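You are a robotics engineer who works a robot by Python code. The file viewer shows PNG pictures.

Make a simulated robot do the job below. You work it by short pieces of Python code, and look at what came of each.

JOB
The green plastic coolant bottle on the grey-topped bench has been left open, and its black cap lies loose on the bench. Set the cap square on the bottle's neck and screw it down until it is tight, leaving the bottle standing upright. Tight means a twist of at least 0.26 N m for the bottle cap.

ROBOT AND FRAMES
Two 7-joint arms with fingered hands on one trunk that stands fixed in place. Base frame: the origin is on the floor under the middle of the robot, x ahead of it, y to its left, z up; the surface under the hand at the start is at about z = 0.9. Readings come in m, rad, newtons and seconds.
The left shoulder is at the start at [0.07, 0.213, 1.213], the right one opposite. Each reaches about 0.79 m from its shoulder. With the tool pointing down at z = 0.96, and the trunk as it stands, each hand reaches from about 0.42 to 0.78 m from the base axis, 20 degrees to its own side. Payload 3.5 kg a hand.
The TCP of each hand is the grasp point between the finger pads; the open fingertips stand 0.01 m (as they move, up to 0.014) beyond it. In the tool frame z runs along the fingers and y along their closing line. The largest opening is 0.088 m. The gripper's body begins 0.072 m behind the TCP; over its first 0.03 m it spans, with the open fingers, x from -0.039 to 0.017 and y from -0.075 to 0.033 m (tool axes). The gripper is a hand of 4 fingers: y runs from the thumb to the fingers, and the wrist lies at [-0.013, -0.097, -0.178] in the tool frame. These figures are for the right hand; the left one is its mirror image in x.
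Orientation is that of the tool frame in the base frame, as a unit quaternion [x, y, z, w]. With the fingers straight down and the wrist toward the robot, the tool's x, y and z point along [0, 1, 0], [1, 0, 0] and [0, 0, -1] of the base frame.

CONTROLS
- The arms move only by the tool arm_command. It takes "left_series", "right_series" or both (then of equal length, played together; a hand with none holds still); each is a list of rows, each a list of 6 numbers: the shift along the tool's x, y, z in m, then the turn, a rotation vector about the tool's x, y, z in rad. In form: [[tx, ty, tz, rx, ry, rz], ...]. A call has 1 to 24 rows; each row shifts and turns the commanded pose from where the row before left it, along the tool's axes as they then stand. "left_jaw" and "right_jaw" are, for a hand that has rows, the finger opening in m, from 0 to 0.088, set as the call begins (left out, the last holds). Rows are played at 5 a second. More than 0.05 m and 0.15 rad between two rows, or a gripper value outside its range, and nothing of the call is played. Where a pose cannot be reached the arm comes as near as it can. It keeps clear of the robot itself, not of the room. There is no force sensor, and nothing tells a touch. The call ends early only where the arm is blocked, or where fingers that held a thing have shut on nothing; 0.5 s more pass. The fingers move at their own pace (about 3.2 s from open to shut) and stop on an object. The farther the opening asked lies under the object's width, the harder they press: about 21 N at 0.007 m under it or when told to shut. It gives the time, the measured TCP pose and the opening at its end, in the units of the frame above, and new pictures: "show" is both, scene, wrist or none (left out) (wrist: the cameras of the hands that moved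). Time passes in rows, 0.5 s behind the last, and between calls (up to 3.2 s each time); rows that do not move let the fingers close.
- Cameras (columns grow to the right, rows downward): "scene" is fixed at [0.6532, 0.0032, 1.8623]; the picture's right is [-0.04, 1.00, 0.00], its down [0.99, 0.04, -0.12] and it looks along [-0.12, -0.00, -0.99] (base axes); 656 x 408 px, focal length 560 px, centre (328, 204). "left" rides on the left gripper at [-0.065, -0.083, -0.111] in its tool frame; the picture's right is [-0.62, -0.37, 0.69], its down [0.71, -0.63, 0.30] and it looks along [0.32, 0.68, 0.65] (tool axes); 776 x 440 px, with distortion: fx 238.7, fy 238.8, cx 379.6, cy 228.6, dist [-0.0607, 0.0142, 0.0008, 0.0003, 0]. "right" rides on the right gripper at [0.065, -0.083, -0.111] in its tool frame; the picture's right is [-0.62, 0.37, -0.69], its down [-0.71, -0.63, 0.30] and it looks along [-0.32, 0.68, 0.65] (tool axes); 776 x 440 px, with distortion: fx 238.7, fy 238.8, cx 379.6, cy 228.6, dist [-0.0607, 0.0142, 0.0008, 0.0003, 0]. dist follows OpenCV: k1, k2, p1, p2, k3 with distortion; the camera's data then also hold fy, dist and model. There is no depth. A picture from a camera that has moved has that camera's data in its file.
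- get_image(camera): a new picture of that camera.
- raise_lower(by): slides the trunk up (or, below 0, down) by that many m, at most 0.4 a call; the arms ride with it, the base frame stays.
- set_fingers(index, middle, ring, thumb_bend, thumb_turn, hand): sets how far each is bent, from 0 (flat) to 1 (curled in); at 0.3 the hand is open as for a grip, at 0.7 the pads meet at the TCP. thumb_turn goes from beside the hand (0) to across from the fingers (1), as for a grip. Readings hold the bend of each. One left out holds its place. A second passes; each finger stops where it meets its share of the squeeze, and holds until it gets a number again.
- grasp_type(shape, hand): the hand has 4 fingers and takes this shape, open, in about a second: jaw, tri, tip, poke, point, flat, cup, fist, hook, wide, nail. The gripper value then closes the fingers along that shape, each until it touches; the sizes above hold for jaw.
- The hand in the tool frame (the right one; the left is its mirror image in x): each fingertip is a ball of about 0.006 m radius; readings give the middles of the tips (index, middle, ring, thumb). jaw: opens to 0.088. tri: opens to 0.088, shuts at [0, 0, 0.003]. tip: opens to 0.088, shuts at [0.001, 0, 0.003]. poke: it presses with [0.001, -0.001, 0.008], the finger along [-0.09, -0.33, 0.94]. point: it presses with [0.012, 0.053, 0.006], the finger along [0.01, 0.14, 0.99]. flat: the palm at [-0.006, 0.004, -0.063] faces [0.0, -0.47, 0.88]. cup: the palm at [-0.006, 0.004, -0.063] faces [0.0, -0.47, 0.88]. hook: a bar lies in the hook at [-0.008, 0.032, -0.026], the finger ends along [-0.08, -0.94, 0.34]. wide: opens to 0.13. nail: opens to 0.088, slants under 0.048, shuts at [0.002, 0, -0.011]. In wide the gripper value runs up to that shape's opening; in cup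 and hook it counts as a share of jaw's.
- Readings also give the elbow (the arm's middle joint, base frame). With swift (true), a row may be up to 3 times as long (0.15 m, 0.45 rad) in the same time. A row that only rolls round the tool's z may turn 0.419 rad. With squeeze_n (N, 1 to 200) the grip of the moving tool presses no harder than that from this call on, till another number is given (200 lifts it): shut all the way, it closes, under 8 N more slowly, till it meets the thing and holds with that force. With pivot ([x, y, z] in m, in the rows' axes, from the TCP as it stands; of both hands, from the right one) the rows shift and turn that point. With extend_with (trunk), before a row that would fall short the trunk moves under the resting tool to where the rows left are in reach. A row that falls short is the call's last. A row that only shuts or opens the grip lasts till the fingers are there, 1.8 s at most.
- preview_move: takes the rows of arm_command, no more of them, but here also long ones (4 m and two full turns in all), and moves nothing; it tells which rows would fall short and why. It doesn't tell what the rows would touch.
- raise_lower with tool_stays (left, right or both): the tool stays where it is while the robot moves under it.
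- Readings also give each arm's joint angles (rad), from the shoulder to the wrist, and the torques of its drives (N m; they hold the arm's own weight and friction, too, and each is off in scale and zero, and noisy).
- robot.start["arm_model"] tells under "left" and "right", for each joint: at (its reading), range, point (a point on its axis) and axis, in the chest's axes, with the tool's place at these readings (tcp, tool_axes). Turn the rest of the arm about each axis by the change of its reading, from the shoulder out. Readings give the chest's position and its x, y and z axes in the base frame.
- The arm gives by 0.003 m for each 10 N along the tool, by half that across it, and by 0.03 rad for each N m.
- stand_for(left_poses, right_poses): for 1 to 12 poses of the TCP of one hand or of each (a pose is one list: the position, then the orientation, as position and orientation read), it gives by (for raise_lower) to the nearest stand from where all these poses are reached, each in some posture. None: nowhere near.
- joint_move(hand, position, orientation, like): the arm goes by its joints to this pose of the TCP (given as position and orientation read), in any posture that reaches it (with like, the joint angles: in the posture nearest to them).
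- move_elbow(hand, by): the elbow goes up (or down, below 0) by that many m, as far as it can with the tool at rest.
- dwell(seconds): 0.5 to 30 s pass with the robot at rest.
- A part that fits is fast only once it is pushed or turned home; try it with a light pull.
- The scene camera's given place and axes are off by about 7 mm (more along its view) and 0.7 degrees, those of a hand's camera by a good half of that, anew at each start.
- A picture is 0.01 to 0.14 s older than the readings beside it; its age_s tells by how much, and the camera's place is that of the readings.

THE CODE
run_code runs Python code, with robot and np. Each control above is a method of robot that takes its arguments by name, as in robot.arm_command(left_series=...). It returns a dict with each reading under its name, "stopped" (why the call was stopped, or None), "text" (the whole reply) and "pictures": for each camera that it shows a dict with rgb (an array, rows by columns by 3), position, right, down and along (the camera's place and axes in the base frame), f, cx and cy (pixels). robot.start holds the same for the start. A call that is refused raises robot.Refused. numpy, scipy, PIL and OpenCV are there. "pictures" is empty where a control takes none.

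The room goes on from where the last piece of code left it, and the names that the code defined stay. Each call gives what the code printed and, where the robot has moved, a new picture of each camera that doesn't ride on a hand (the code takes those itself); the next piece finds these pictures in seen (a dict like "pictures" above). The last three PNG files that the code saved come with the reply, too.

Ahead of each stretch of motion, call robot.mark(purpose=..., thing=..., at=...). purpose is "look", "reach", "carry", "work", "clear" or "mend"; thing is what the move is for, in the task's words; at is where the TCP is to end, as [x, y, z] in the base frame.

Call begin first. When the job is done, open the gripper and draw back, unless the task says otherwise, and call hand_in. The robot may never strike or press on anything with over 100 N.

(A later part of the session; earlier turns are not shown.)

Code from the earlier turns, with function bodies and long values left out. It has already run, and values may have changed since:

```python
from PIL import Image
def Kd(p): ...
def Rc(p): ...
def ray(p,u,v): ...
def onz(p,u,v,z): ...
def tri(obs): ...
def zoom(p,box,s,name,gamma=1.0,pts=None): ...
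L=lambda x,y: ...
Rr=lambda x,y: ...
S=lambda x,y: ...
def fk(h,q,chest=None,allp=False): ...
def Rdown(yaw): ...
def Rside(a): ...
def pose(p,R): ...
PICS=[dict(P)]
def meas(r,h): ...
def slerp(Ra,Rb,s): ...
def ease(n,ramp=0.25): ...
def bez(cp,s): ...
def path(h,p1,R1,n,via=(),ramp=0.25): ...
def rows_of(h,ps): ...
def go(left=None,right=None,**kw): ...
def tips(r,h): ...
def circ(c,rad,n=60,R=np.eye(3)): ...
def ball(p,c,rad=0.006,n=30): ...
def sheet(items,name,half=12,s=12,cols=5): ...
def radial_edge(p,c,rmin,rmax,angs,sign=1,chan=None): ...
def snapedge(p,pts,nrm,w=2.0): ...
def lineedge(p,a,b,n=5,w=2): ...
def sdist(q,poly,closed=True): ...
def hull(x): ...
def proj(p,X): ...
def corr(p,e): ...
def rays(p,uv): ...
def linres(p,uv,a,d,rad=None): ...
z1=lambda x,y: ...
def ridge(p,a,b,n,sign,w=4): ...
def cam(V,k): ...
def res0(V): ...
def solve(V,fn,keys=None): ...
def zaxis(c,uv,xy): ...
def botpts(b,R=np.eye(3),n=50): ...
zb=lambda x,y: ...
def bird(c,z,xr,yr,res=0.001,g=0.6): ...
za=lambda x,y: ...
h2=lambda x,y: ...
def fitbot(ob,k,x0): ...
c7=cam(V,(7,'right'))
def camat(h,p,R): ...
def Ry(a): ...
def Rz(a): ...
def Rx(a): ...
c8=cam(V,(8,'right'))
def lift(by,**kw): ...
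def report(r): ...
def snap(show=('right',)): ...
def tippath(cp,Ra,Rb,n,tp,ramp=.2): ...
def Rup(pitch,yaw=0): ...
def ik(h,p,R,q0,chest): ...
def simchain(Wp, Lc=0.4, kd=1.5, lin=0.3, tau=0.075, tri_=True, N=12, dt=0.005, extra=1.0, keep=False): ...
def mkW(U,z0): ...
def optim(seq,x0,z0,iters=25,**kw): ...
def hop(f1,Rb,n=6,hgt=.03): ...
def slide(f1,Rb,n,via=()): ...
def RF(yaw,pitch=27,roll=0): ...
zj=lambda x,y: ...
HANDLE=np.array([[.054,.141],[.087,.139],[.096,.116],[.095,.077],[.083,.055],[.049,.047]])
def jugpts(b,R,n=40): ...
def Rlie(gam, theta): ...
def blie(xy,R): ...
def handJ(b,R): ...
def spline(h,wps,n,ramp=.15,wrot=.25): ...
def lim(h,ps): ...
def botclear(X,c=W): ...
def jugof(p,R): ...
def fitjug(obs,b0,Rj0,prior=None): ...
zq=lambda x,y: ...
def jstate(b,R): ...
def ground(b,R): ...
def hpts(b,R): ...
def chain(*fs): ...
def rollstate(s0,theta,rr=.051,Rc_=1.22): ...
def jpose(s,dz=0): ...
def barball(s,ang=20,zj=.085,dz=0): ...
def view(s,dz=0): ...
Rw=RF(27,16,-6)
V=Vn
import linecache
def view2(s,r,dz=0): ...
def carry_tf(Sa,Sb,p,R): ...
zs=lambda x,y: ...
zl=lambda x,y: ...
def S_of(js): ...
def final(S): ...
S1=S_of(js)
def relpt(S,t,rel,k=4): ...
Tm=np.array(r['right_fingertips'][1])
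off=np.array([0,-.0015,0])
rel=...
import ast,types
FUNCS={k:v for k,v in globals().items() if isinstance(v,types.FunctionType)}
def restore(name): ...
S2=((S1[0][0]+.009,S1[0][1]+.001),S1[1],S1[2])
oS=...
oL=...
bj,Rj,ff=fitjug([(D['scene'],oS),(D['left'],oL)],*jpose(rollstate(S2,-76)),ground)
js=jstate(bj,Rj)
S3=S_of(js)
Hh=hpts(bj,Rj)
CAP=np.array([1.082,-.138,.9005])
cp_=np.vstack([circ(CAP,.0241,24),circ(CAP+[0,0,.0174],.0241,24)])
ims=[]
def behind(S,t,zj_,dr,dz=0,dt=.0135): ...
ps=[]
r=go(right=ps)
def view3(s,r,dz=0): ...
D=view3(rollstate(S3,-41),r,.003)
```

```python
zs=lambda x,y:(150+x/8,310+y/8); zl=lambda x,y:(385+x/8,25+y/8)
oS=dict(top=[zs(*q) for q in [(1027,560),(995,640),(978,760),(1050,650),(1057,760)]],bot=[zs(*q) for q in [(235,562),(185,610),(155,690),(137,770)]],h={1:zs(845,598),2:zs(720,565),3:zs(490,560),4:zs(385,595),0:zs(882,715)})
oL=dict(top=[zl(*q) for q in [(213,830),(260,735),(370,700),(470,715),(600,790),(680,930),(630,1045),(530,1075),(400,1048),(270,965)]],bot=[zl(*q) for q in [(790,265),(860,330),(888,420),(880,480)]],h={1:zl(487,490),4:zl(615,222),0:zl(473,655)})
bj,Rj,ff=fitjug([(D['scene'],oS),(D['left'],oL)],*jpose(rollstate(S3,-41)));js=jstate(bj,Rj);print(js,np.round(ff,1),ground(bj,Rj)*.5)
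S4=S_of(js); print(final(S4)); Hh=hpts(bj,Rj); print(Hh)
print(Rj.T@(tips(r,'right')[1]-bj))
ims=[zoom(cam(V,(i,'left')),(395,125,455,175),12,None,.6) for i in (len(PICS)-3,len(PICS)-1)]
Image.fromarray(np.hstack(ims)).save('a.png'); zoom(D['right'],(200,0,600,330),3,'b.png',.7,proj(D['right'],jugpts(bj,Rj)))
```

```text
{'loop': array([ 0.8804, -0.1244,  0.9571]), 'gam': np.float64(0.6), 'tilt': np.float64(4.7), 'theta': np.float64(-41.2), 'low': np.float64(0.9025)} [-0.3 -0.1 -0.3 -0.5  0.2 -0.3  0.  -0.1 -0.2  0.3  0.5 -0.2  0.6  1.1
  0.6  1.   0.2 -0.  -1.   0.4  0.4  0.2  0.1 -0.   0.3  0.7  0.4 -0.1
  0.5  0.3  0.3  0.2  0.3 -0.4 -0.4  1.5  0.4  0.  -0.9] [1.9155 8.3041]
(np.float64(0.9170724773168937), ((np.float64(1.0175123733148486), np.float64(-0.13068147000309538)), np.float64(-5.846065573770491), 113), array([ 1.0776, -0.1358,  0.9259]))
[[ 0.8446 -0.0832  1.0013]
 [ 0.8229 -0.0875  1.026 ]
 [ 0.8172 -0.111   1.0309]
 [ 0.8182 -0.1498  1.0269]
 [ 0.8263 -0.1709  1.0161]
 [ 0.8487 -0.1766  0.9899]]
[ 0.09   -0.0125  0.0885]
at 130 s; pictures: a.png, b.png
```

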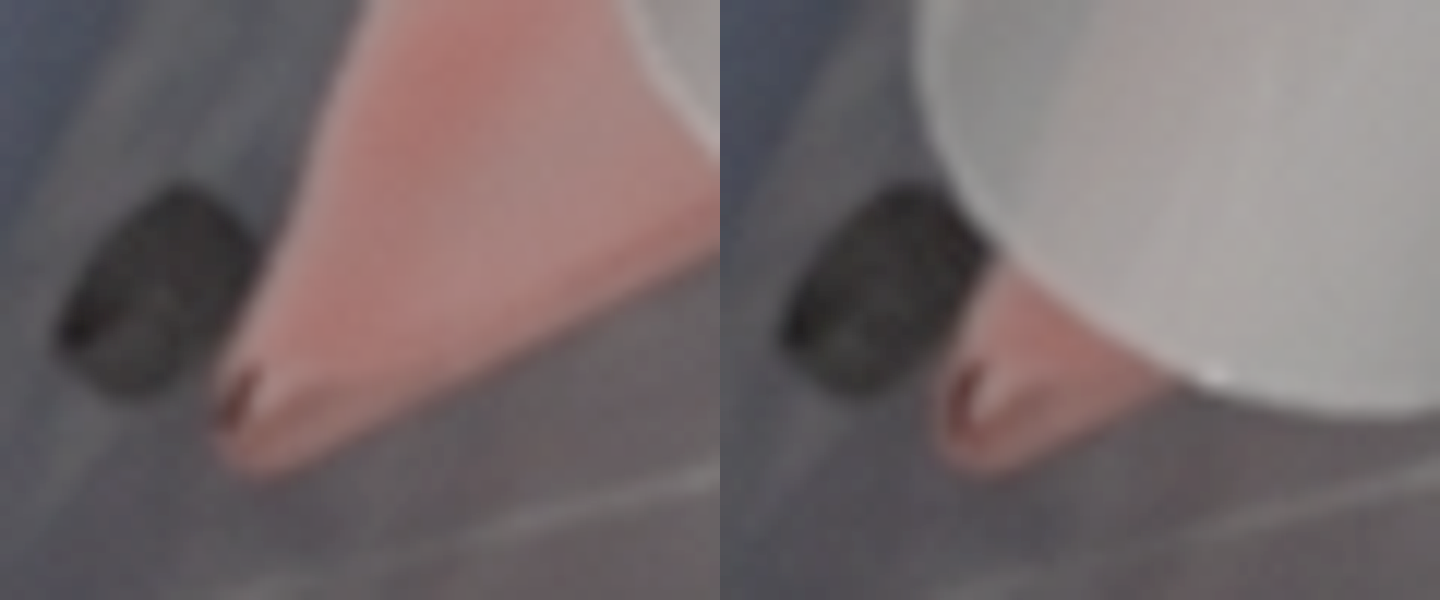

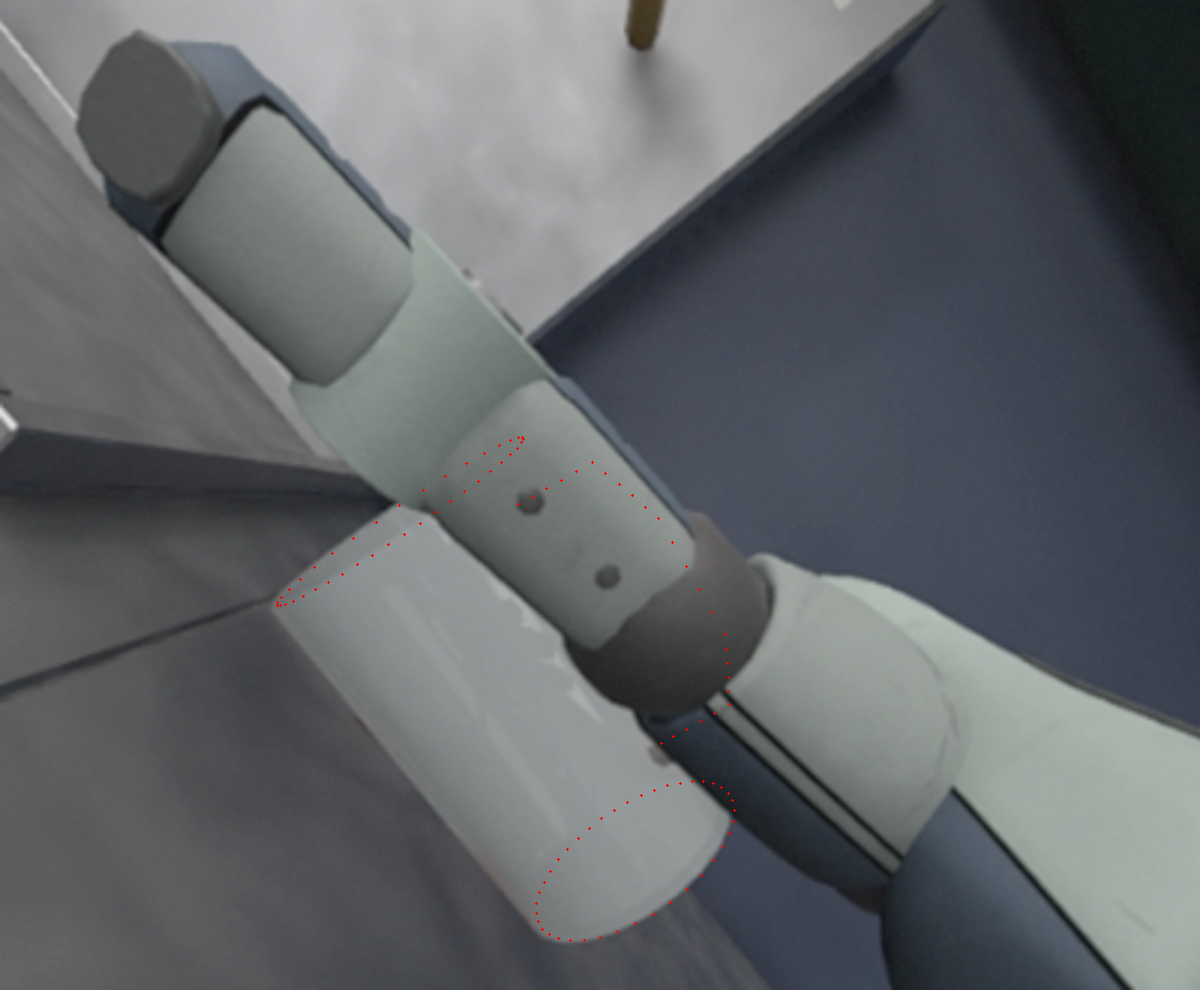

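```python
def sim2d(x0,mu,mur,t=.005,crr=.001,e=.01,capx=1.083,w0=1.2,rb=.006,T_=1.6):
    x0,mu,mur,t,crr=np.broadcast_arrays(*[np.asarray(a,float) for a in (x0,mu,mur,t,crr)]); n=x0.shape
    m=.13; I=m*.0029; mc=.008; rj=.051; Lh=.0955; dt=1e-4; k=2e4
    th=np.full(n,.35); w=np.sqrt(w0**2+2*9.81*e*.06/.0066)+0*th
    x=x0+rj*th+e*np.sin(th); z=t+rj+e*np.cos(th)-6e-5; vx=w*(rj+e*np.cos(th)); vz=-w*e*np.sin(th); cx=np.full(n,capx); cv=0*th
    for i in range(int(T_/dt)):
        s,c=np.sin(th),np.cos(th); Fx=0*th; Fz=0*th-m*9.81; M=0*th; Cx=0*th; Cn=0*th+mc*9.81
        for (ox,oz,rr,isb) in ((x-e*s,z-e*c,rj,0),(x+(Lh-e)*s,z+(Lh-e)*c,rb,1)):
            for tgt in (0,1):
                if tgt==0: px,pz=ox,(0*th if isb else t); uu=(mu if isb else mur); v0=0
                else: px,pz=np.clip(ox,cx-.0241,cx+.0241),np.minimum(oz,.0174); uu=mu; v0=cv
                d=np.hypot(ox-px,oz-pz)+1e-9; nx,nz=(ox-px)/d,(oz-pz)/d; pen=rr-d
                ux=vx+w*(pz-z)-v0; uz=vz-w*(px-x); un=ux*nx+uz*nz; ut=ux*nz-uz*nx
                N=np.where(pen>0,np.maximum(0,k*pen-45*un),0); Ft=-np.clip(ut*50,-uu*N,uu*N)
                fx=N*nx+Ft*nz; fz=N*nz-Ft*nx; Fx+=fx; Fz+=fz; M+=fx*(pz-z)-fz*(px-x)
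                if tgt==1: Cx-=fx; Cn+=fz
                elif not isb: M-=crr*N*np.clip(w*20,-1,1)
        vx+=Fx/m*dt; vz+=Fz/m*dt; w+=M/I*dt; cv=cv+Cx/mc*dt; cv-=np.clip(cv,-mu*np.maximum(Cn,0)/mc*dt,mu*np.maximum(Cn,0)/mc*dt)
        x+=vx*dt; z+=vz*dt; th+=w*dt; cx+=cv*dt
    return np.degrees(th),x-e*np.sin(th),cx,x+(Lh-e)*np.sin(th)-cx-.0241,z+(Lh-e)*np.cos(th)-.0174
xs=np.array([.910,.914,.918,.922,.926,.930,.935])
cases=[(a,b,c) for a,b in ((.3,.4),(.5,.7),(.8,1.)) for c in (.0005,.003)]
G=np.array([(x,*c) for c in cases for x in xs])
o=sim2d(G[:,0],G[:,1],G[:,2],crr=G[:,3])
for g,*v in zip(G,*o): print(g,'theta %.0f axis %.4f cap %.4f bar beyond edge %.1f mm, above %.1f mm'%(v[0],v[1],v[2],v[3]*1e3,v[4]*1e3))
```

```text
[0.91   0.3    0.4    0.0005] theta 114 axis 1.0247 cap 1.0821 bar beyond edge 6.0 mm, above 0.4 mm
[0.914  0.3    0.4    0.0005] theta 114 axis 1.0257 cap 1.0831 bar beyond edge 6.0 mm, above 0.4 mm
[0.918  0.3    0.4    0.0005] theta 114 axis 1.0294 cap 1.0869 bar beyond edge 6.0 mm, above 0.4 mm
[0.922  0.3    0.4    0.0005] theta 114 axis 1.0419 cap 1.0993 bar beyond edge 6.0 mm, above 0.4 mm
[0.926  0.3    0.4    0.0005] theta 114 axis 1.0277 cap 1.0851 bar beyond edge 6.0 mm, above 0.4 mm
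[0.93   0.3    0.4    0.0005] theta 114 axis 1.0298 cap 1.0873 bar beyond edge 6.0 mm, above 0.4 mm
[0.935  0.3    0.4    0.0005] theta 114 axis 1.0353 cap 1.0927 bar beyond edge 6.0 mm, above 0.4 mm
[0.91  0.3   0.4   0.003] theta 110 axis 1.0185 cap 1.0830 bar beyond edge 1.1 mm, above 5.9 mm
[0.914 0.3   0.4   0.003] theta 114 axis 1.0246 cap 1.0820 bar beyond edge 6.0 mm, above 0.4 mm
[0.918 0.3   0.4   0.003] theta 114 axis 1.0254 cap 1.0828 bar beyond edge 6.0 mm, above 0.4 mm
[0.922 0.3   0.4   0.003] theta 114 axis 1.0346 cap 1.0921 bar beyond edge 6.0 mm, above 0.4 mm
[0.926 0.3   0.4   0.003] theta 114 axis 1.0264 cap 1.0838 bar beyond edge 6.0 mm, above 0.4 mm
[0.93  0.3   0.4   0.003] theta 114 axis 1.0297 cap 1.0872 bar beyond edge 6.0 mm, above 0.4 mm
[0.935 0.3   0.4   0.003] theta 114 axis 1.0360 cap 1.0935 bar beyond edge 6.0 mm, above 0.4 mm
[0.91   0.5    0.7    0.0005] theta 110 axis 1.0181 cap 1.0830 bar beyond edge 0.8 mm, above 5.9 mm
[0.914  0.5    0.7    0.0005] theta 114 axis 1.0254 cap 1.0828 bar beyond edge 6.0 mm, above 0.4 mm
[0.918  0.5    0.7    0.0005] theta 114 axis 1.0257 cap 1.0831 bar beyond edge 6.0 mm, above 0.4 mm
[0.922  0.5    0.7    0.0005] theta 114 axis 1.0296 cap 1.0871 bar beyond edge 6.0 mm, above 0.4 mm
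[0.926  0.5    0.7    0.0005] theta 114 axis 1.0254 cap 1.0829 bar beyond edge 6.0 mm, above 0.4 mm
[0.93   0.5    0.7    0.0005] theta 114 axis 1.0254 cap 1.0828 bar beyond edge 6.0 mm, above 0.4 mm
[0.935  0.5    0.7    0.0005] theta 105 axis 1.0200 cap 1.0831 bar beyond edge 4.9 mm, above 13.5 mm
[0.91  0.5   0.7   0.003] theta 110 axis 1.0149 cap 1.0830 bar beyond edge -2.5 mm, above 6.0 mm
[0.914 0.5   0.7   0.003] theta 110 axis 1.0195 cap 1.0830 bar beyond edge 2.0 mm, above 5.6 mm
[0.918 0.5   0.7   0.003] theta 114 axis 1.0253 cap 1.0827 bar beyond edge 6.0 mm, above 0.4 mm
[0.922 0.5   0.7   0.003] theta 114 axis 1.0282 cap 1.0856 bar beyond edge 6.0 mm, above 0.4 mm
[0.926 0.5   0.7   0.003] theta 114 axis 1.0253 cap 1.0827 bar beyond edge 6.0 mm, above 0.4 mm
[0.93  0.5   0.7   0.003] theta 114 axis 1.0257 cap 1.0832 bar beyond edge 6.0 mm, above 0.4 mm
[0.935 0.5   0.7   0.003] theta 114 axis 1.0255 cap 1.0830 bar beyond edge 6.0 mm, above 0.4 mm
[0.91   0.8    1.     0.0005] theta 110 axis 1.0153 cap 1.0830 bar beyond edge -2.0 mm, above 6.0 mm
[0.914  0.8    1.     0.0005] theta 110 axis 1.0203 cap 1.0830 bar beyond edge 2.8 mm, above 5.3 mm
[0.918  0.8    1.     0.0005] theta 114 axis 1.0255 cap 1.0830 bar beyond edge 6.0 mm, above 0.4 mm
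[0.922  0.8    1.     0.0005] theta 114 axis 1.0259 cap 1.0833 bar beyond edge 6.0 mm, above 0.4 mm
[0.926  0.8    1.     0.0005] theta 114 axis 1.0252 cap 1.0826 bar beyond edge 6.0 mm, above 0.4 mm
[0.93   0.8    1.     0.0005] theta 116 axis 1.0268 cap 1.0830 bar beyond edge 5.9 mm, above -1.6 mm
[0.935  0.8    1.     0.0005] theta 98 axis 1.0148 cap 1.0830 bar beyond edge 2.3 mm, above 25.8 mm
[0.91  0.8   1.    0.003] theta 110 axis 1.0130 cap 1.0830 bar beyond edge -4.3 mm, above 6.0 mm
[0.914 0.8   1.    0.003] theta 110 axis 1.0170 cap 1.0830 bar beyond edge -0.3 mm, above 6.0 mm
[0.918 0.8   1.    0.003] theta 112 axis 1.0240 cap 1.0830 bar beyond edge 5.4 mm, above 2.7 mm
[0.922 0.8   1.    0.003] theta 114 axis 1.0256 cap 1.0831 bar beyond edge 6.0 mm, above 0.4 mm
[0.926 0.8   1.    0.003] theta 114 axis 1.0255 cap 1.0829 bar beyond edge 6.0 mm, above 0.4 mm
[0.93  0.8   1.    0.003] theta 114 axis 1.0256 cap 1.0830 bar beyond edge 6.0 mm, above 0.3 mm
[0.935 0.8   1.    0.003] theta 110 axis 1.0251 cap 1.0830 bar beyond edge 8.0 mm, above 6.5 mm
at 130 s; pictures: none, as the robot has not moved
```

```python
ps=[]
for t,z_,dr,dz,u in [(-46,.087,-.002,.002,.9),(-57,.079,-.002,0,.6),(-70,.064,0,0,.2)]:
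    R=slerp(RF(22,26,-4),RF(9,33,0),u); f=behind(S3,t,z_,dr,dz)+off*(1-u); ps.append((f-R@Tm,R))
for t,rl in [(-84,(-.007,.001,-.010)),(-97,(-.008,-.002,-.008)),(-108,(-.009,-.003,-.0065)),(-115,(-.010,-.003,-.0055)),(-117.5,(-.0145,-.004,-.004))]:
    u=max(0,(t+112)/36); R=slerp(Rw,RF(22,26,-4),u); f=relpt(S3,t,rl)+off; ps.append((f-R@Tm,R))
print(lim('right',ps),[np.round(p+R@Tm,4).tolist() for p,R in ps])
robot.mark(purpose='mend',thing='clear jug, to fetch the black cap',at=ps[-1][0].tolist())
r=go(right=ps); print(tips(r,'right'))
D=view2(rollstate(S3,-117.5),r)
```

```text
(np.float64(0.033), np.float64(0.105)) [[0.8025, -0.1381, 1.0081], [0.7842, -0.1471, 0.9901], [0.7716, -0.1631, 0.9675], [0.7577, -0.1727, 0.9485], [0.7459, -0.1765, 0.9317], [0.7389, -0.178, 0.9177], [0.7357, -0.1783, 0.9092], [0.7307, -0.1797, 0.9075]]
t 132.7 stopped None chest [0.0045, -0.0003, 1.0231]
right [ 0.6604 -0.2087  0.876 ] err mm [-1.   0.3 -1.2] rot [-0.0024 -0.0032 -0.0041] w 0.1358 bend [0.06, 0.08, 0.08, 0.05, 0.02]
   tips [[0.0072, 0.0734, -0.0133], [-0.0085, 0.0803, -0.0077], [-0.0259, 0.0749, -0.0134], [0.0892, -0.0362, -0.0736]]
   q [2.227, 0.599, 0.553, 1.543, 0.164, -0.009, -1.018] tau [13.06, -2.3, 5.48, -3.82, -0.76, 0.47, 0.09]
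[[ 0.7152 -0.169   0.9082]
 [ 0.7297 -0.1796  0.9064]
 [ 0.7313 -0.1977  0.9123]
 [ 0.5682 -0.1485  0.9267]]
at 133 s; pictures: scene, b.png, a.png
```

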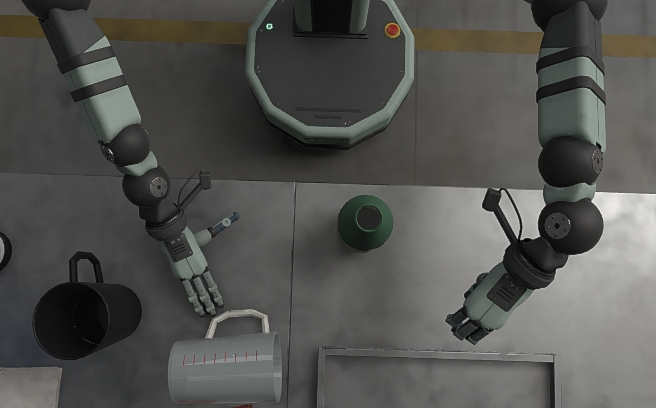

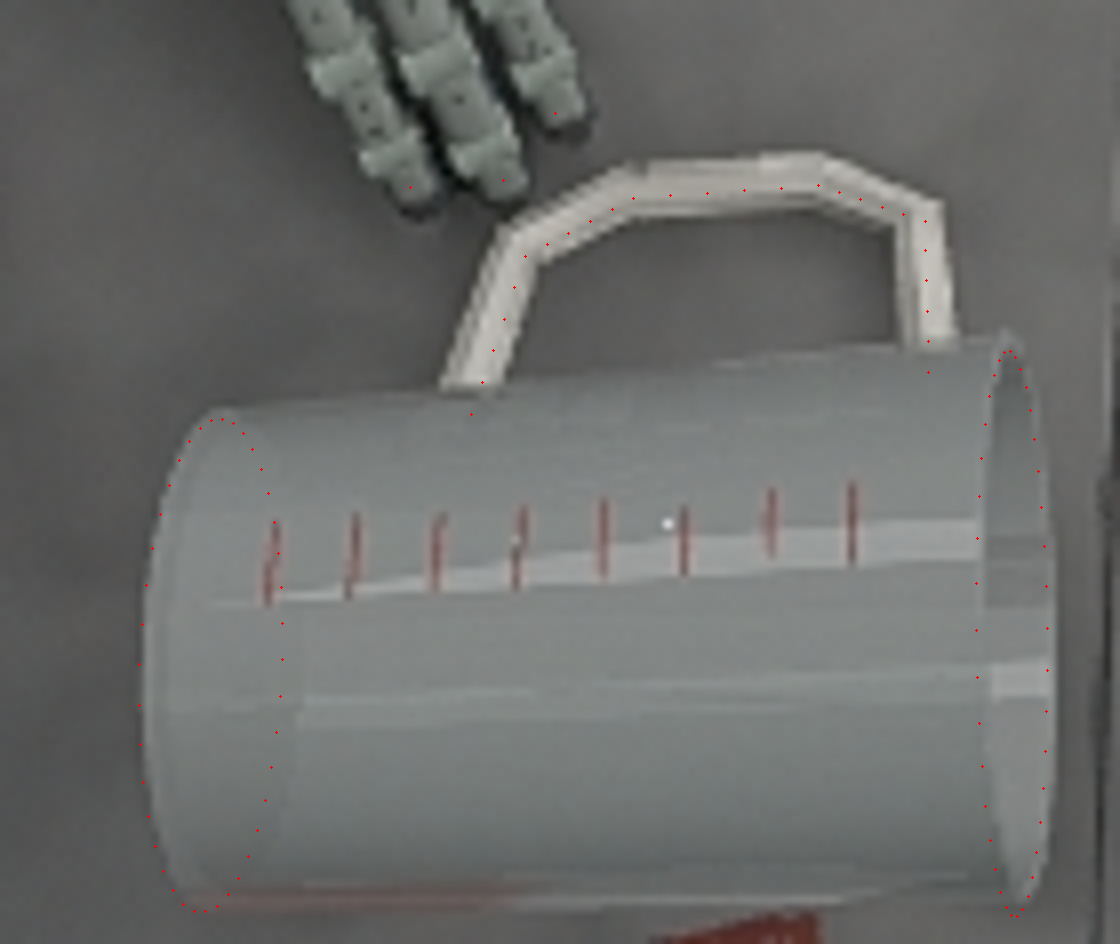

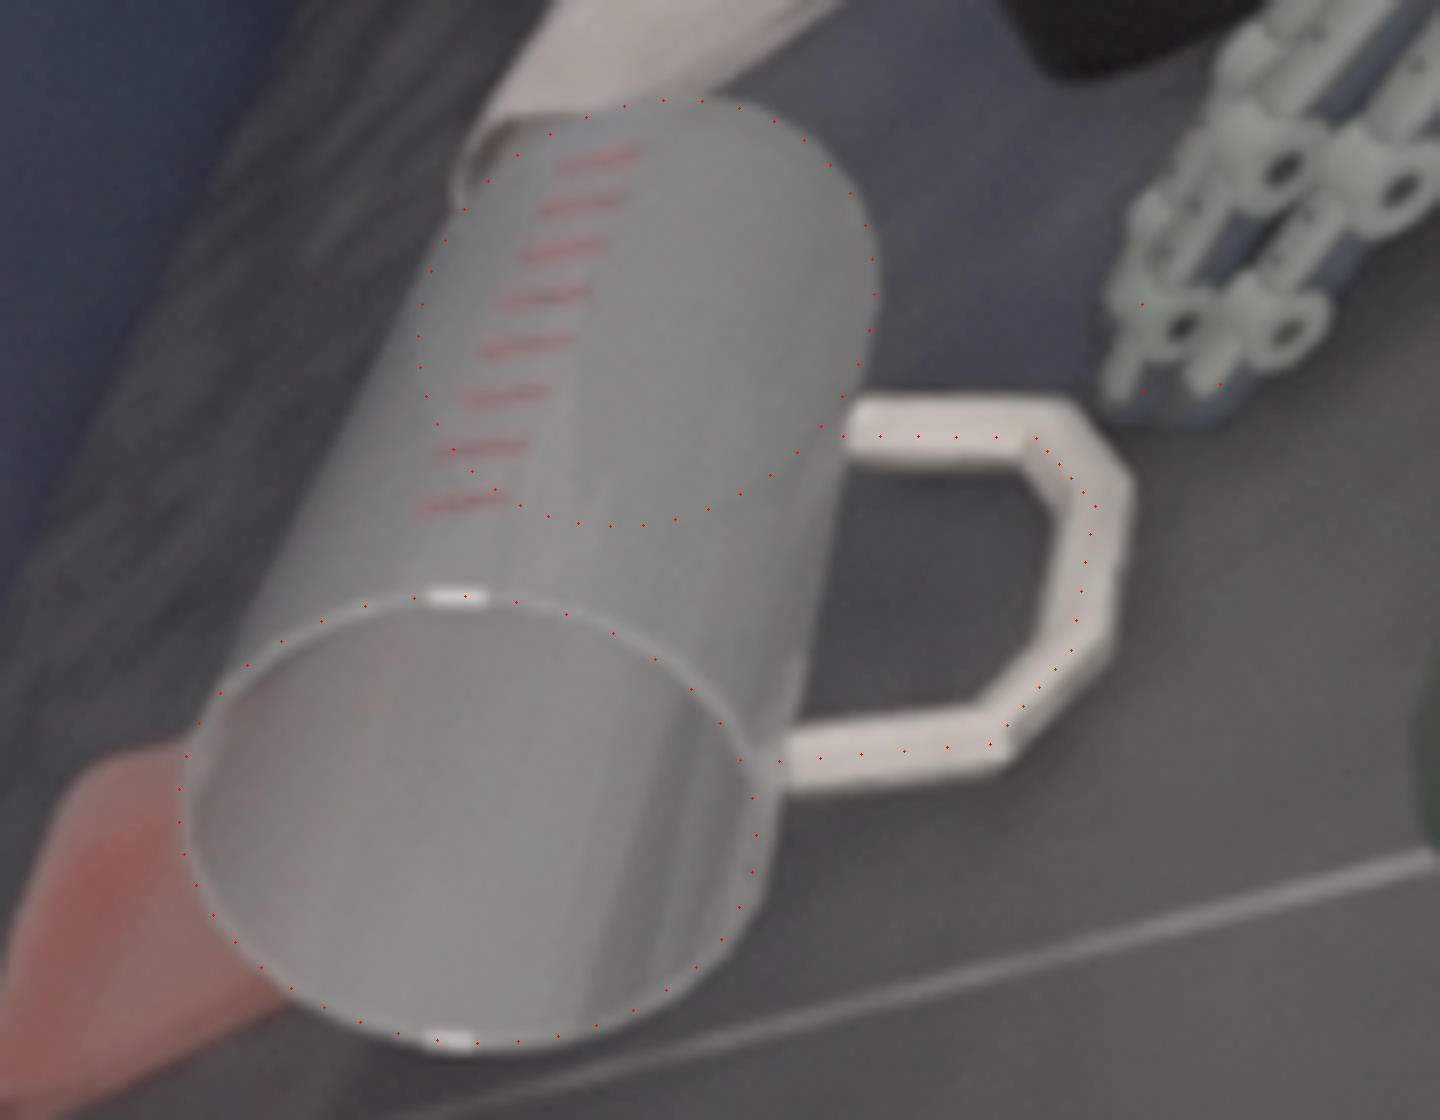

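```python
zs=lambda x,y:(150+x/8,290+y/8); zl=lambda x,y:(420+x/8,20+y/8)
oS=dict(top=[zs(*q) for q in [(1005,332),(984,430),(980,590),(994,800),(1018,903),(1056,720),(1043,470)]],bot=[zs(*q) for q in [(220,407),(165,490),(143,640),(153,810),(188,895)]],h={1:zs(918,217),2:zs(815,180),3:zs(627,192),4:zs(520,246)})
oL=dict(top=[zl(*q) for q in [(185,810),(240,672),(458,597),(625,622),(750,735),(768,860),(660,1000),(450,1040),(280,978)]],h={1:zl(995,738),2:zl(1075,638),3:zl(1095,498),4:zl(1045,432)})
bj,Rj,ff=fitjug([(D['scene'],oS),(D['left'],oL)],*jpose(rollstate(S3,-117.5)),ground);js=jstate(bj,Rj);print(js,np.abs(ff).max())
S5=S_of(js); print(final(S5))
assert abs(S5[0][0]-.8128)<.002 and abs(S5[2]+117.5)<1.5
wp=[(-117.5,(-.0115,-.0035,-.0038)),(-117,(-.008,-.0025,-.004)),(-114.5,(-.0052,-.002,-.0043)),(-110.5,(-.0025,-.0015,-.005)),(-104,(.0002,-.0015,-.0058)),(-96,(.0024,-.0005,-.0068)),(-87,(.004,.0015,-.008)),(-80,(.004,.0045,-.0092)),(-77,(.004,.0065,-.010))]
ps=[]
for t,rl in wp:
    u=max(0,(t+112)/35); R=slerp(Rw,RF(22,26,-4),u); f=relpt(S5,t,rl)+[0,-.001,0]; ps.append((f-R@Tm,R)); print(t,f.round(4))
robot.mark(purpose='mend',thing='clear jug, to fetch the black cap',at=ps[-1][0].tolist())
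r=go(right=ps); print(tips(r,'right'))
S6=((S5[0][0]+.010,S5[0][1]+.003),S5[1]-1.8,S5[2])
D=view2(rollstate(S6,-76),r)
```

```text
{'loop': array([ 0.813 , -0.1273,  0.9515]), 'gam': np.float64(5.2), 'tilt': np.float64(2.4), 'theta': np.float64(-117.5), 'low': np.float64(0.9006)} 0.8636521981253844
(np.float64(0.917468929380703), ((np.float64(1.0181676160711146), np.float64(-0.12593147846836658)), np.float64(-4.435655737704919), 113), array([ 1.0784, -0.1295,  0.9259]))
-117.5 [ 0.7321 -0.1787  0.9077]
-117 [ 0.7356 -0.1774  0.9081]
-114.5 [ 0.7389 -0.1766  0.9111]
-110.5 [ 0.7428 -0.1757  0.9157]
-104 [ 0.7483 -0.1752  0.9239]
-96 [ 0.7552 -0.1737  0.9343]
-87 [ 0.7641 -0.1711  0.9461]
-80 [ 0.771  -0.1676  0.955 ]
-77 [ 0.7744 -0.1654  0.9584]
t 134.9 stopped None chest [0.0047, -0.0001, 1.0231]
right [ 0.7085 -0.1828  0.9165] err mm [-0.   3.3  0.7] rot [ 0.0001 -0.0027 -0.0009] w 0.1358 bend [0.06, 0.08, 0.08, 0.05, 0.02]
   tips [[0.0072, 0.0734, -0.0133], [-0.0085, 0.0803, -0.0077], [-0.0259, 0.0749, -0.0134], [0.0892, -0.0362, -0.0736]]
   q [2.162, 0.543, 0.628, 1.419, 0.096, 0.079, -0.937] tau [14.37, -0.86, 5.58, -3.77, -1.0, 0.42, 0.04]
[[ 0.7603 -0.1508  0.9602]
 [ 0.7743 -0.1622  0.9593]
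 [ 0.7739 -0.1809  0.9633]
 [ 0.6137 -0.1212  0.9602]]
at 135 s; pictures: scene, b.png, a.png
```

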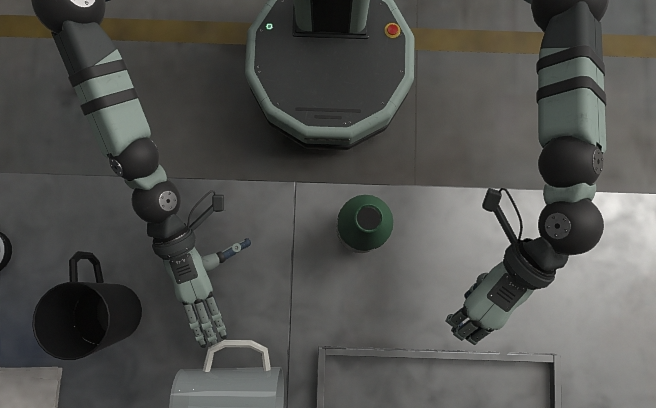

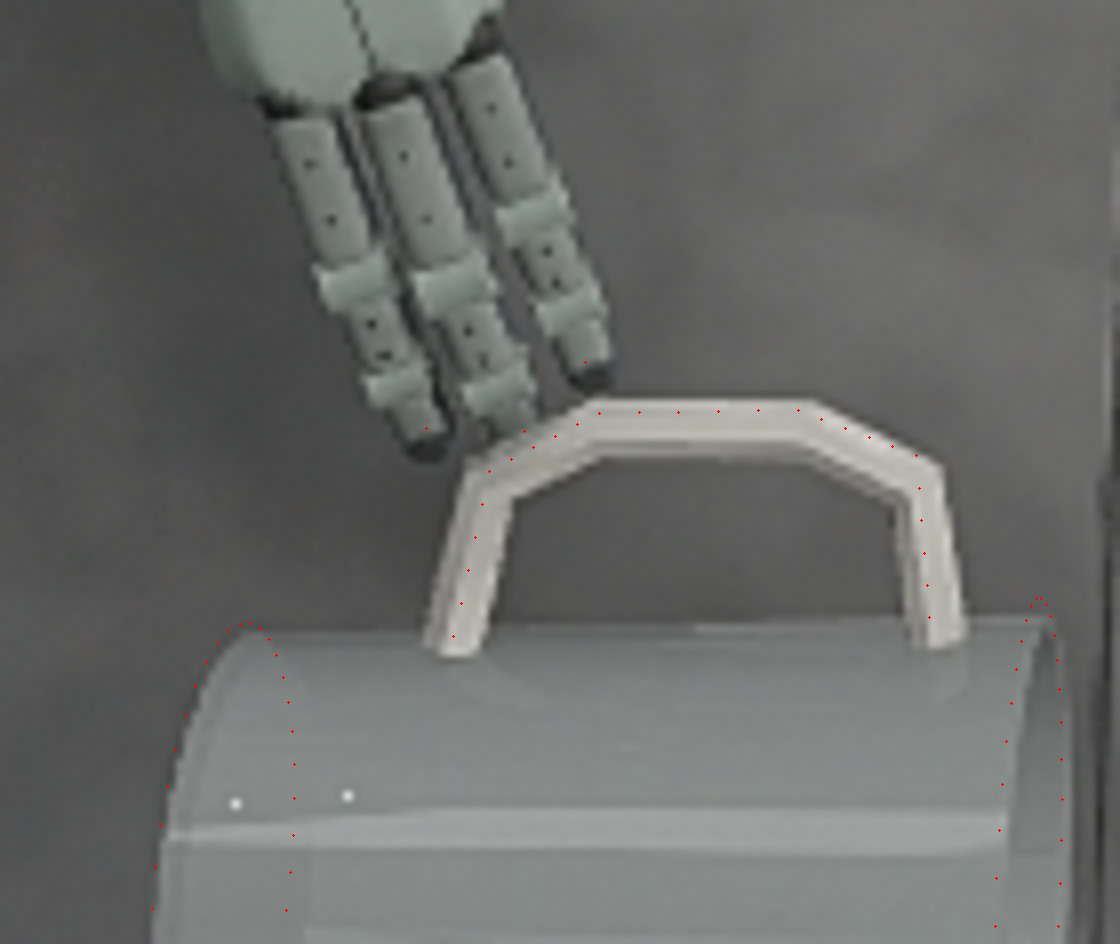

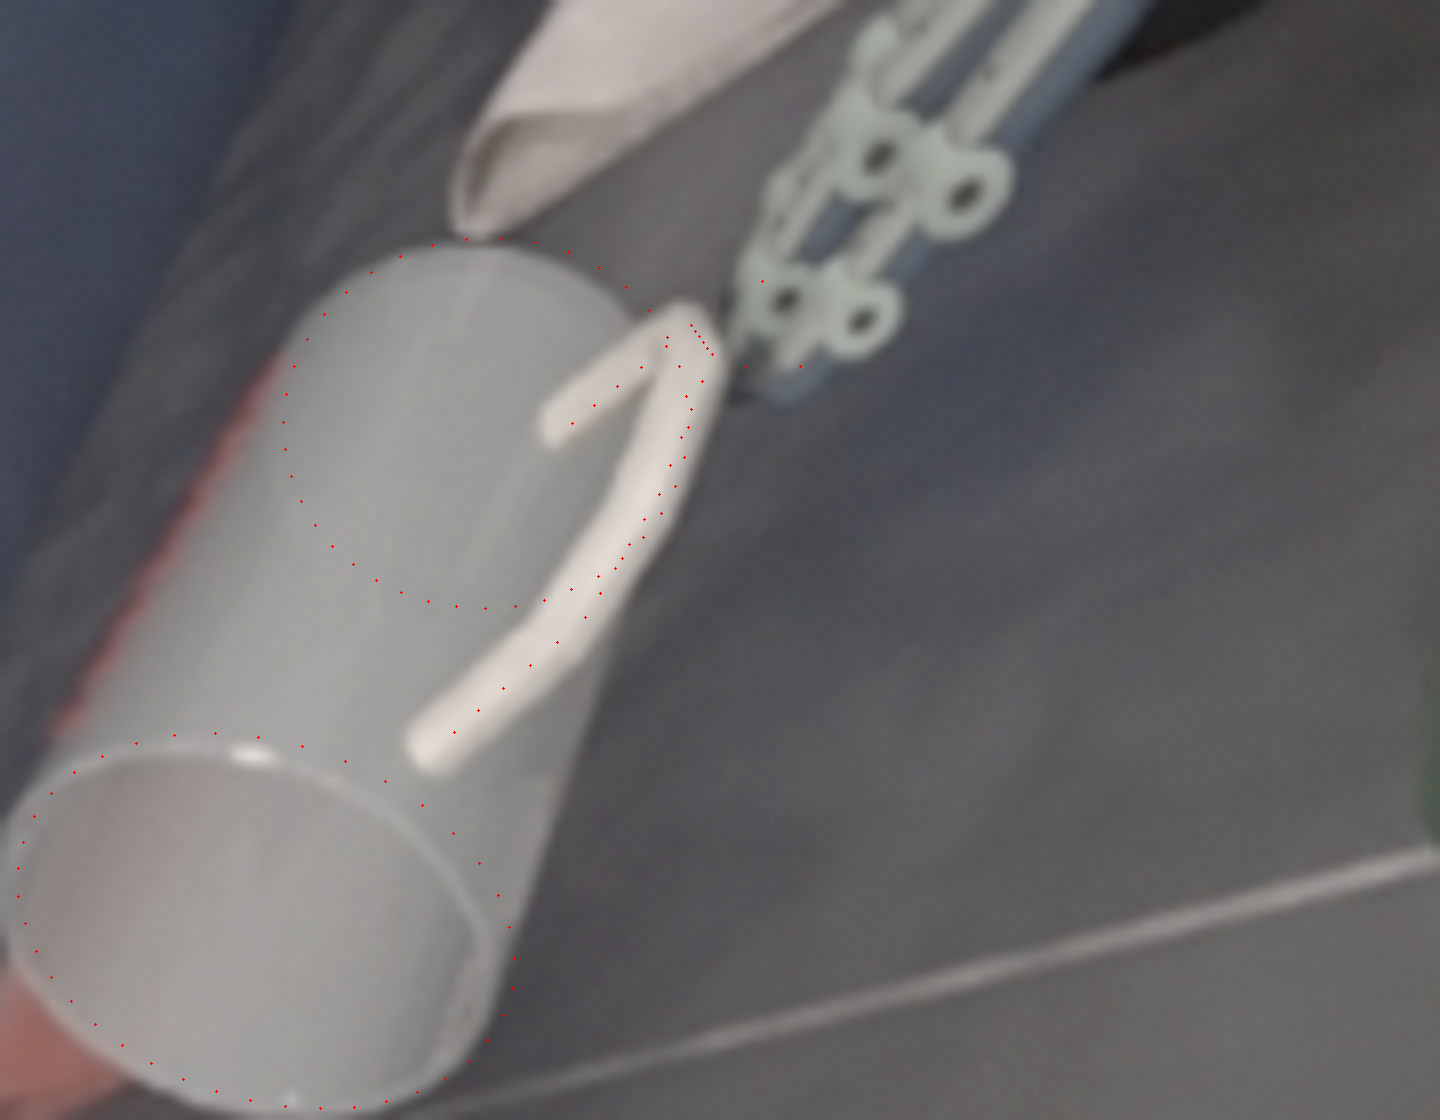

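```python
oS=dict(top=[zs(*q) for q in [(1048,617),(1020,710),(1006,850),(1006,930),(1072,850),(1070,720)]],bot=[zs(*q) for q in [(248,630),(203,690),(170,800),(155,930)]],h={1:zs(918,482),2:zs(805,428),3:zs(602,427),4:zs(490,483)})
oL=dict(top=[zl(*q) for q in [(3,900),(40,805),(140,755),(252,753),(400,820),(485,950),(440,1070),(290,1110),(140,1078),(40,995)]],h={4:zl(682,328),0:zl(437,745),5:zl(562,422)})
bj,Rj,ff=fitjug([(D['scene'],oS),(D['left'],oL)],*jpose(rollstate(S6,-76)),ground);js=jstate(bj,Rj);print(js,np.round(ff,1))
S7=S_of(js); fn=final(S7); print(fn); print(Rj.T@(tips(r,'right')[1]-bj))
if .923<fn[0]<.933 and abs(fn[2][1]+.137)<.006:
    ps=[]
    for t,z_,dr,dz,u in [(-71,.061,.001,0,.1),(-66,.069,.001,.001,.3),(-59,.078,.001,.002,.52),(-51,.085,.001,.0035,.75),(-45,.088,.001,.0045,.92),(-42,.089,.001,.005,1)]:
        R=slerp(RF(22,26,-4),RF(9,35,0),u); f=behind(S7,t,z_,dr,dz)+[0,-.003+.002*u,0]; ps.append((f-R@Tm,R)); print(t,f.round(4))
    r=go(right=ps); print(tips(r,'right'))
    D=view3(rollstate(S7,-42),r,.005)
```

```text
{'loop': array([ 0.863 , -0.1215,  0.9515]), 'gam': np.float64(0.8), 'tilt': np.float64(2.4), 'theta': np.float64(-75.2), 'low': np.float64(0.9006)} [ 0.2  0.2  0.  -0.6  0.7  0.4  0.3  0.3  0.4  0.2  0.6 -0.3  0.2  0.2
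  0.5  0.2  0.5  0.2  0.3 -0.5 -0.4  0.1 -0.  -0.7 -0.9 -0.6  0.9  0.8
 -0.7  0.6 -0.4 -0.  -0.3  0.7  0.   0.2]
(np.float64(0.9299307945631845), ((np.float64(1.0302696994381495), np.float64(-0.13065764524027737)), np.float64(-7.067377049180326), 113), array([ 1.0902, -0.137 ,  0.9259]))
[ 0.0888 -0.0137  0.0569]
-71 [ 0.7802 -0.1608  0.9657]
-66 [ 0.7822 -0.1525  0.9763]
-59 [ 0.7882 -0.1431  0.9906]
-51 [ 0.8012 -0.1357  1.0045]
-45 [ 0.8122 -0.1324  1.0141]
-42 [ 0.818  -0.1313  1.0187]
t 136.6 stopped None chest [0.0048, 0.0001, 1.0232]
right [ 0.7572 -0.13    0.9664] err mm [1.2 2.5 0.1] rot [ 0.0019 -0.0029 -0.0022] w 0.1358 bend [0.06, 0.08, 0.08, 0.05, 0.02]
   tips [[0.0072, 0.0734, -0.0133], [-0.0085, 0.0803, -0.0077], [-0.0259, 0.0749, -0.0134], [0.0892, -0.0362, -0.0736]]
   q [2.103, 0.351, 0.778, 1.265, 0.274, 0.312, -0.698] tau [16.0, 0.82, 4.58, -3.73, -0.72, 0.68, 0.07]
[[ 0.8078 -0.1149  1.0196]
 [ 0.819  -0.129   1.0189]
 [ 0.8141 -0.1474  1.0205]
 [ 0.6723 -0.053   1.0058]]
at 137 s; pictures: scene, b.png, a.png
```

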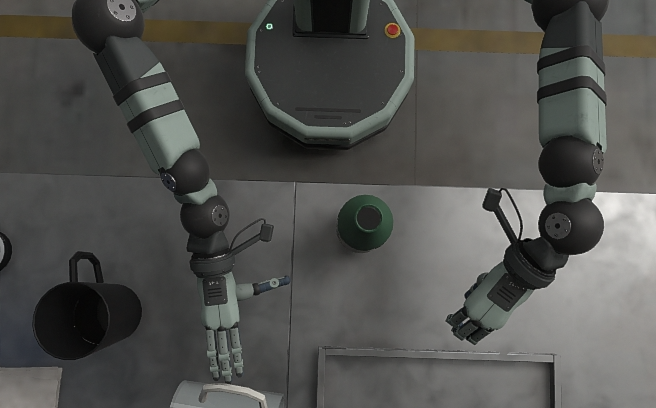

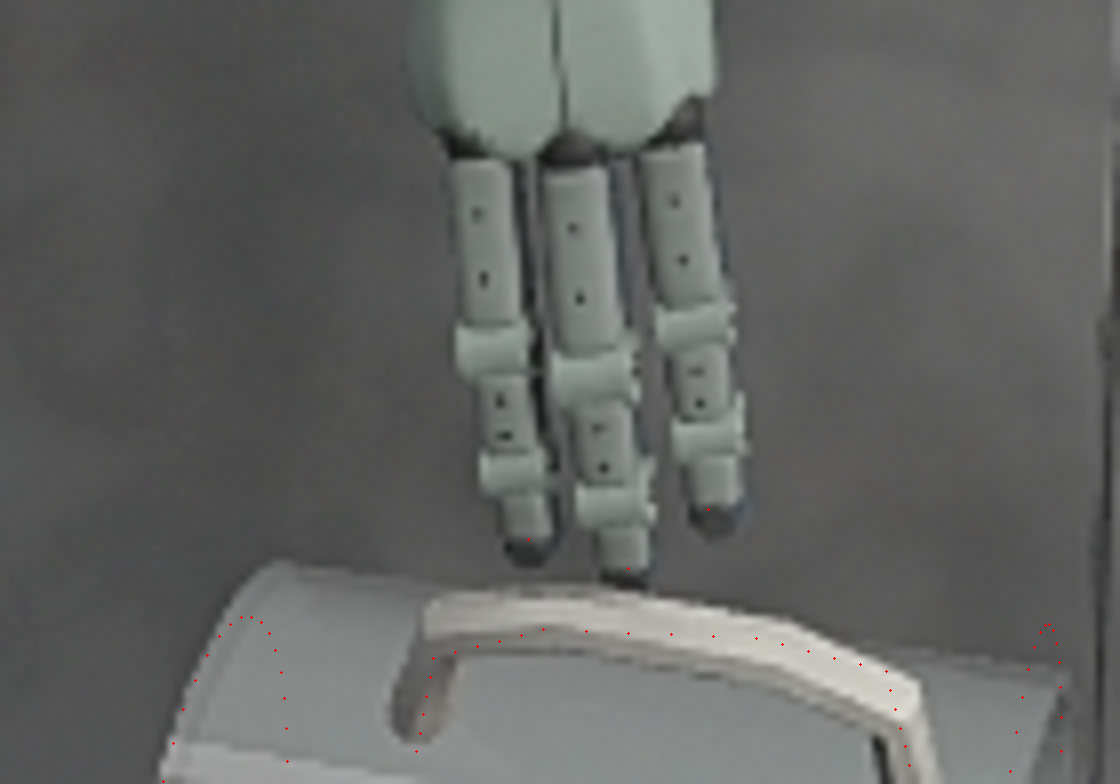

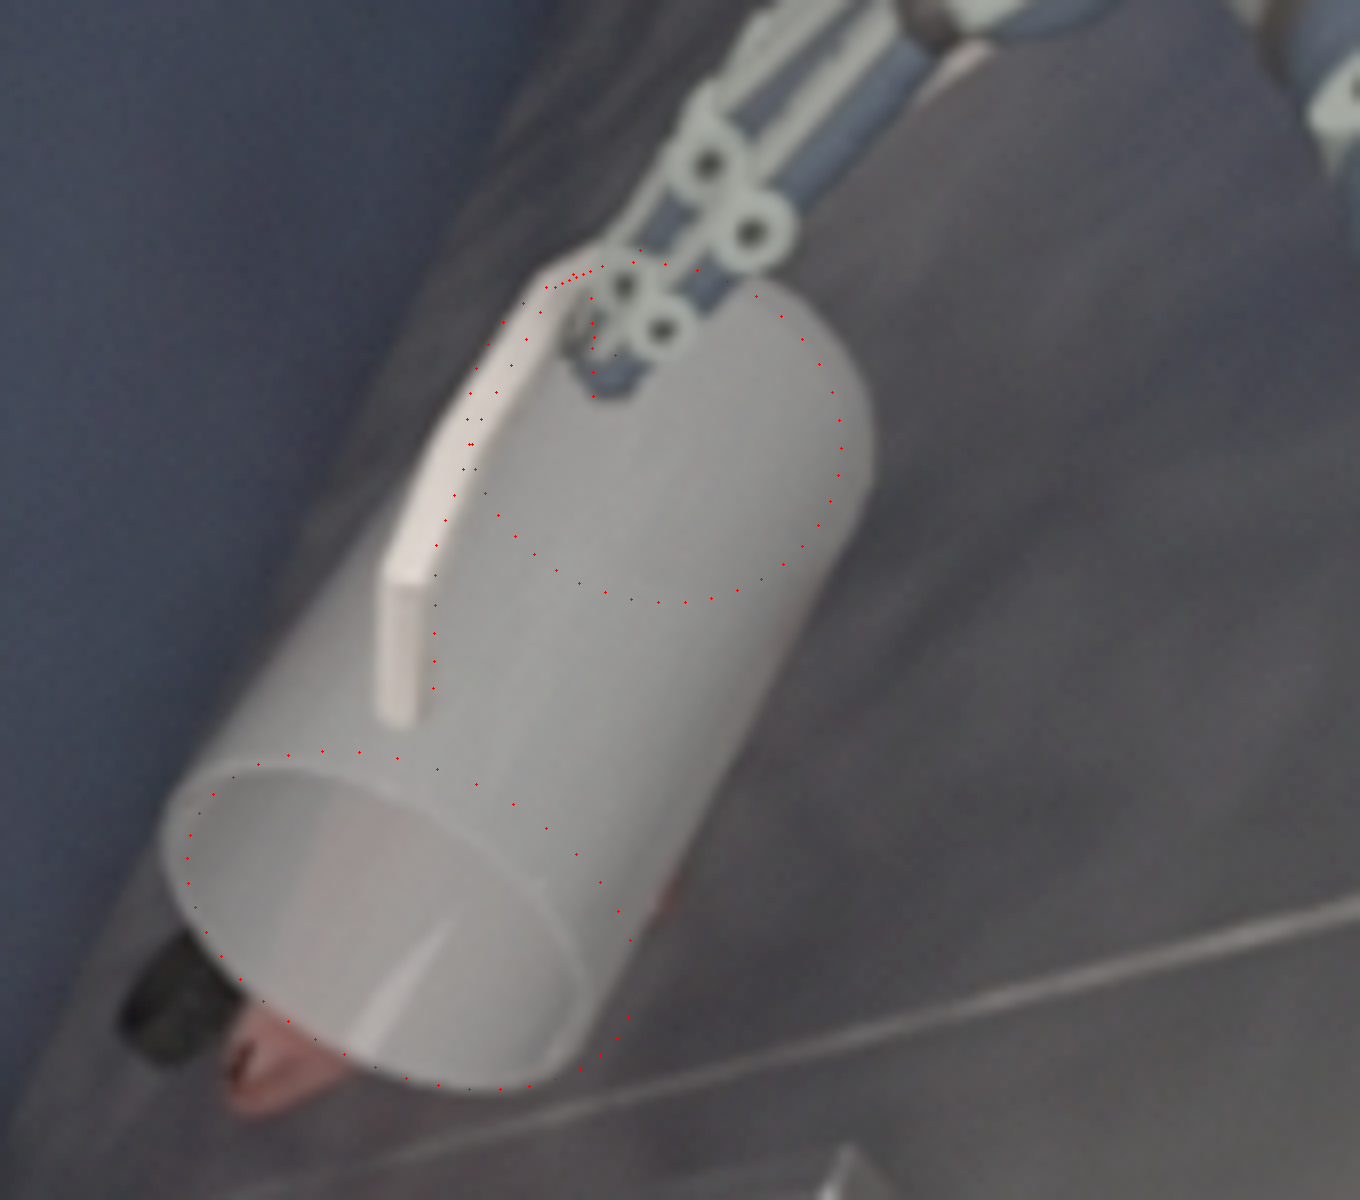

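```python
zs=lambda x,y:(150+x/8,310+y/8); zl=lambda x,y:(385+x/8,25+y/8)
oS=dict(top=[zs(*q) for q in [(1063,675),(1035,720),(1015,770)]],bot=[zs(*q) for q in [(278,563),(232,600),(190,680),(162,765)]],sil=[zs(*q) for q in [(350,570),(400,577),(900,650),(1000,662)]],h={1:zs(905,708),2:zs(775,648),3:zs(545,617),4:zs(440,630)})
oL=dict(top=[zl(*q) for q in [(163,850),(190,790),(280,765),(400,795),(535,885),(588,1000),(560,1065),(480,1088),(350,1058),(240,985)]],bot=[zl(*q) for q in [(775,285),(845,345),(873,430),(865,490)]],h={1:zl(405,580),0:zl(398,722)})
bj,Rj,ff=fitjug([(D['scene'],oS),(D['left'],oL)],*jpose(rollstate(S7,-42)));js=jstate(bj,Rj);print(js,np.round(ff,1),ground(bj,Rj)*.5)
S8=S_of(js); print(final(S8)); Hh=hpts(bj,Rj); print(Hh)
print(Rj.T@(tips(r,'right')[1]-bj))
zoom(D['right'],(260,130,480,330),6,'b.png',.7,proj(D['right'],jugpts(bj,Rj)))
for g in (-4,-2,0,2): print(g,final((S8[0],g,S8[2])))
```

```text
{'loop': array([ 0.894, -0.123,  0.956]), 'gam': np.float64(-7.3), 'tilt': np.float64(4.1), 'theta': np.float64(-42.5), 'low': np.float64(0.9023)} [ 0.2  0.8  1.4  0.4  0.5  0.5  0.2 -0.7 -0.7 -0.2 -0.5 -0.3 -0.1  0.1
  0.5  1.4  0.2  1.   0.3  1.3  0.1 -0.9 -0.9 -0.  -0.4 -0.2  0.2  0.9
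  1.3 -0.1  0.3 -0.4 -0.7  0.1 -0.7  0.6 -1.2] [1.7274 6.6121]
(np.float64(0.931444345415241), ((np.float64(1.0300734378195273), np.float64(-0.14834306993664556)), np.float64(-13.800409836065572), 113), array([ 1.0889, -0.1617,  0.9259]))
[[ 0.8633 -0.0767  0.9991]
 [ 0.8407 -0.0776  1.0232]
 [ 0.8317 -0.1     1.0282]
 [ 0.8275 -0.1386  1.0247]
 [ 0.8328 -0.1608  1.0142]
 [ 0.8547 -0.1698  0.9886]]
[ 0.0968 -0.0114  0.085 ]
-4 (np.float64(0.9316924120046186), ((np.float64(1.0313066522667342), np.float64(-0.14046811143600282)), np.float64(-10.500409836065574), 113), array([ 1.0908, -0.1504,  0.9259]))
-2 (np.float64(0.9317819541938155), ((np.float64(1.0318326370615345), np.float64(-0.13566553727647426)), np.float64(-8.500409836065574), 113), array([ 1.0916, -0.1435,  0.9259]))
0 (np.float64(0.9318254648916913), ((np.float64(1.0321906940195655), np.float64(-0.13084753211075076)), np.float64(-6.5004098360655735), 113), array([ 1.0922, -0.1366,  0.9259]))
2 (np.float64(0.9318228910871627), ((np.float64(1.0323803869035784), np.float64(-0.12601996593596995)), np.float64(-4.5004098360655735), 113), array([ 1.0926, -0.1297,  0.9259]))
at 137 s; pictures: b.png
```

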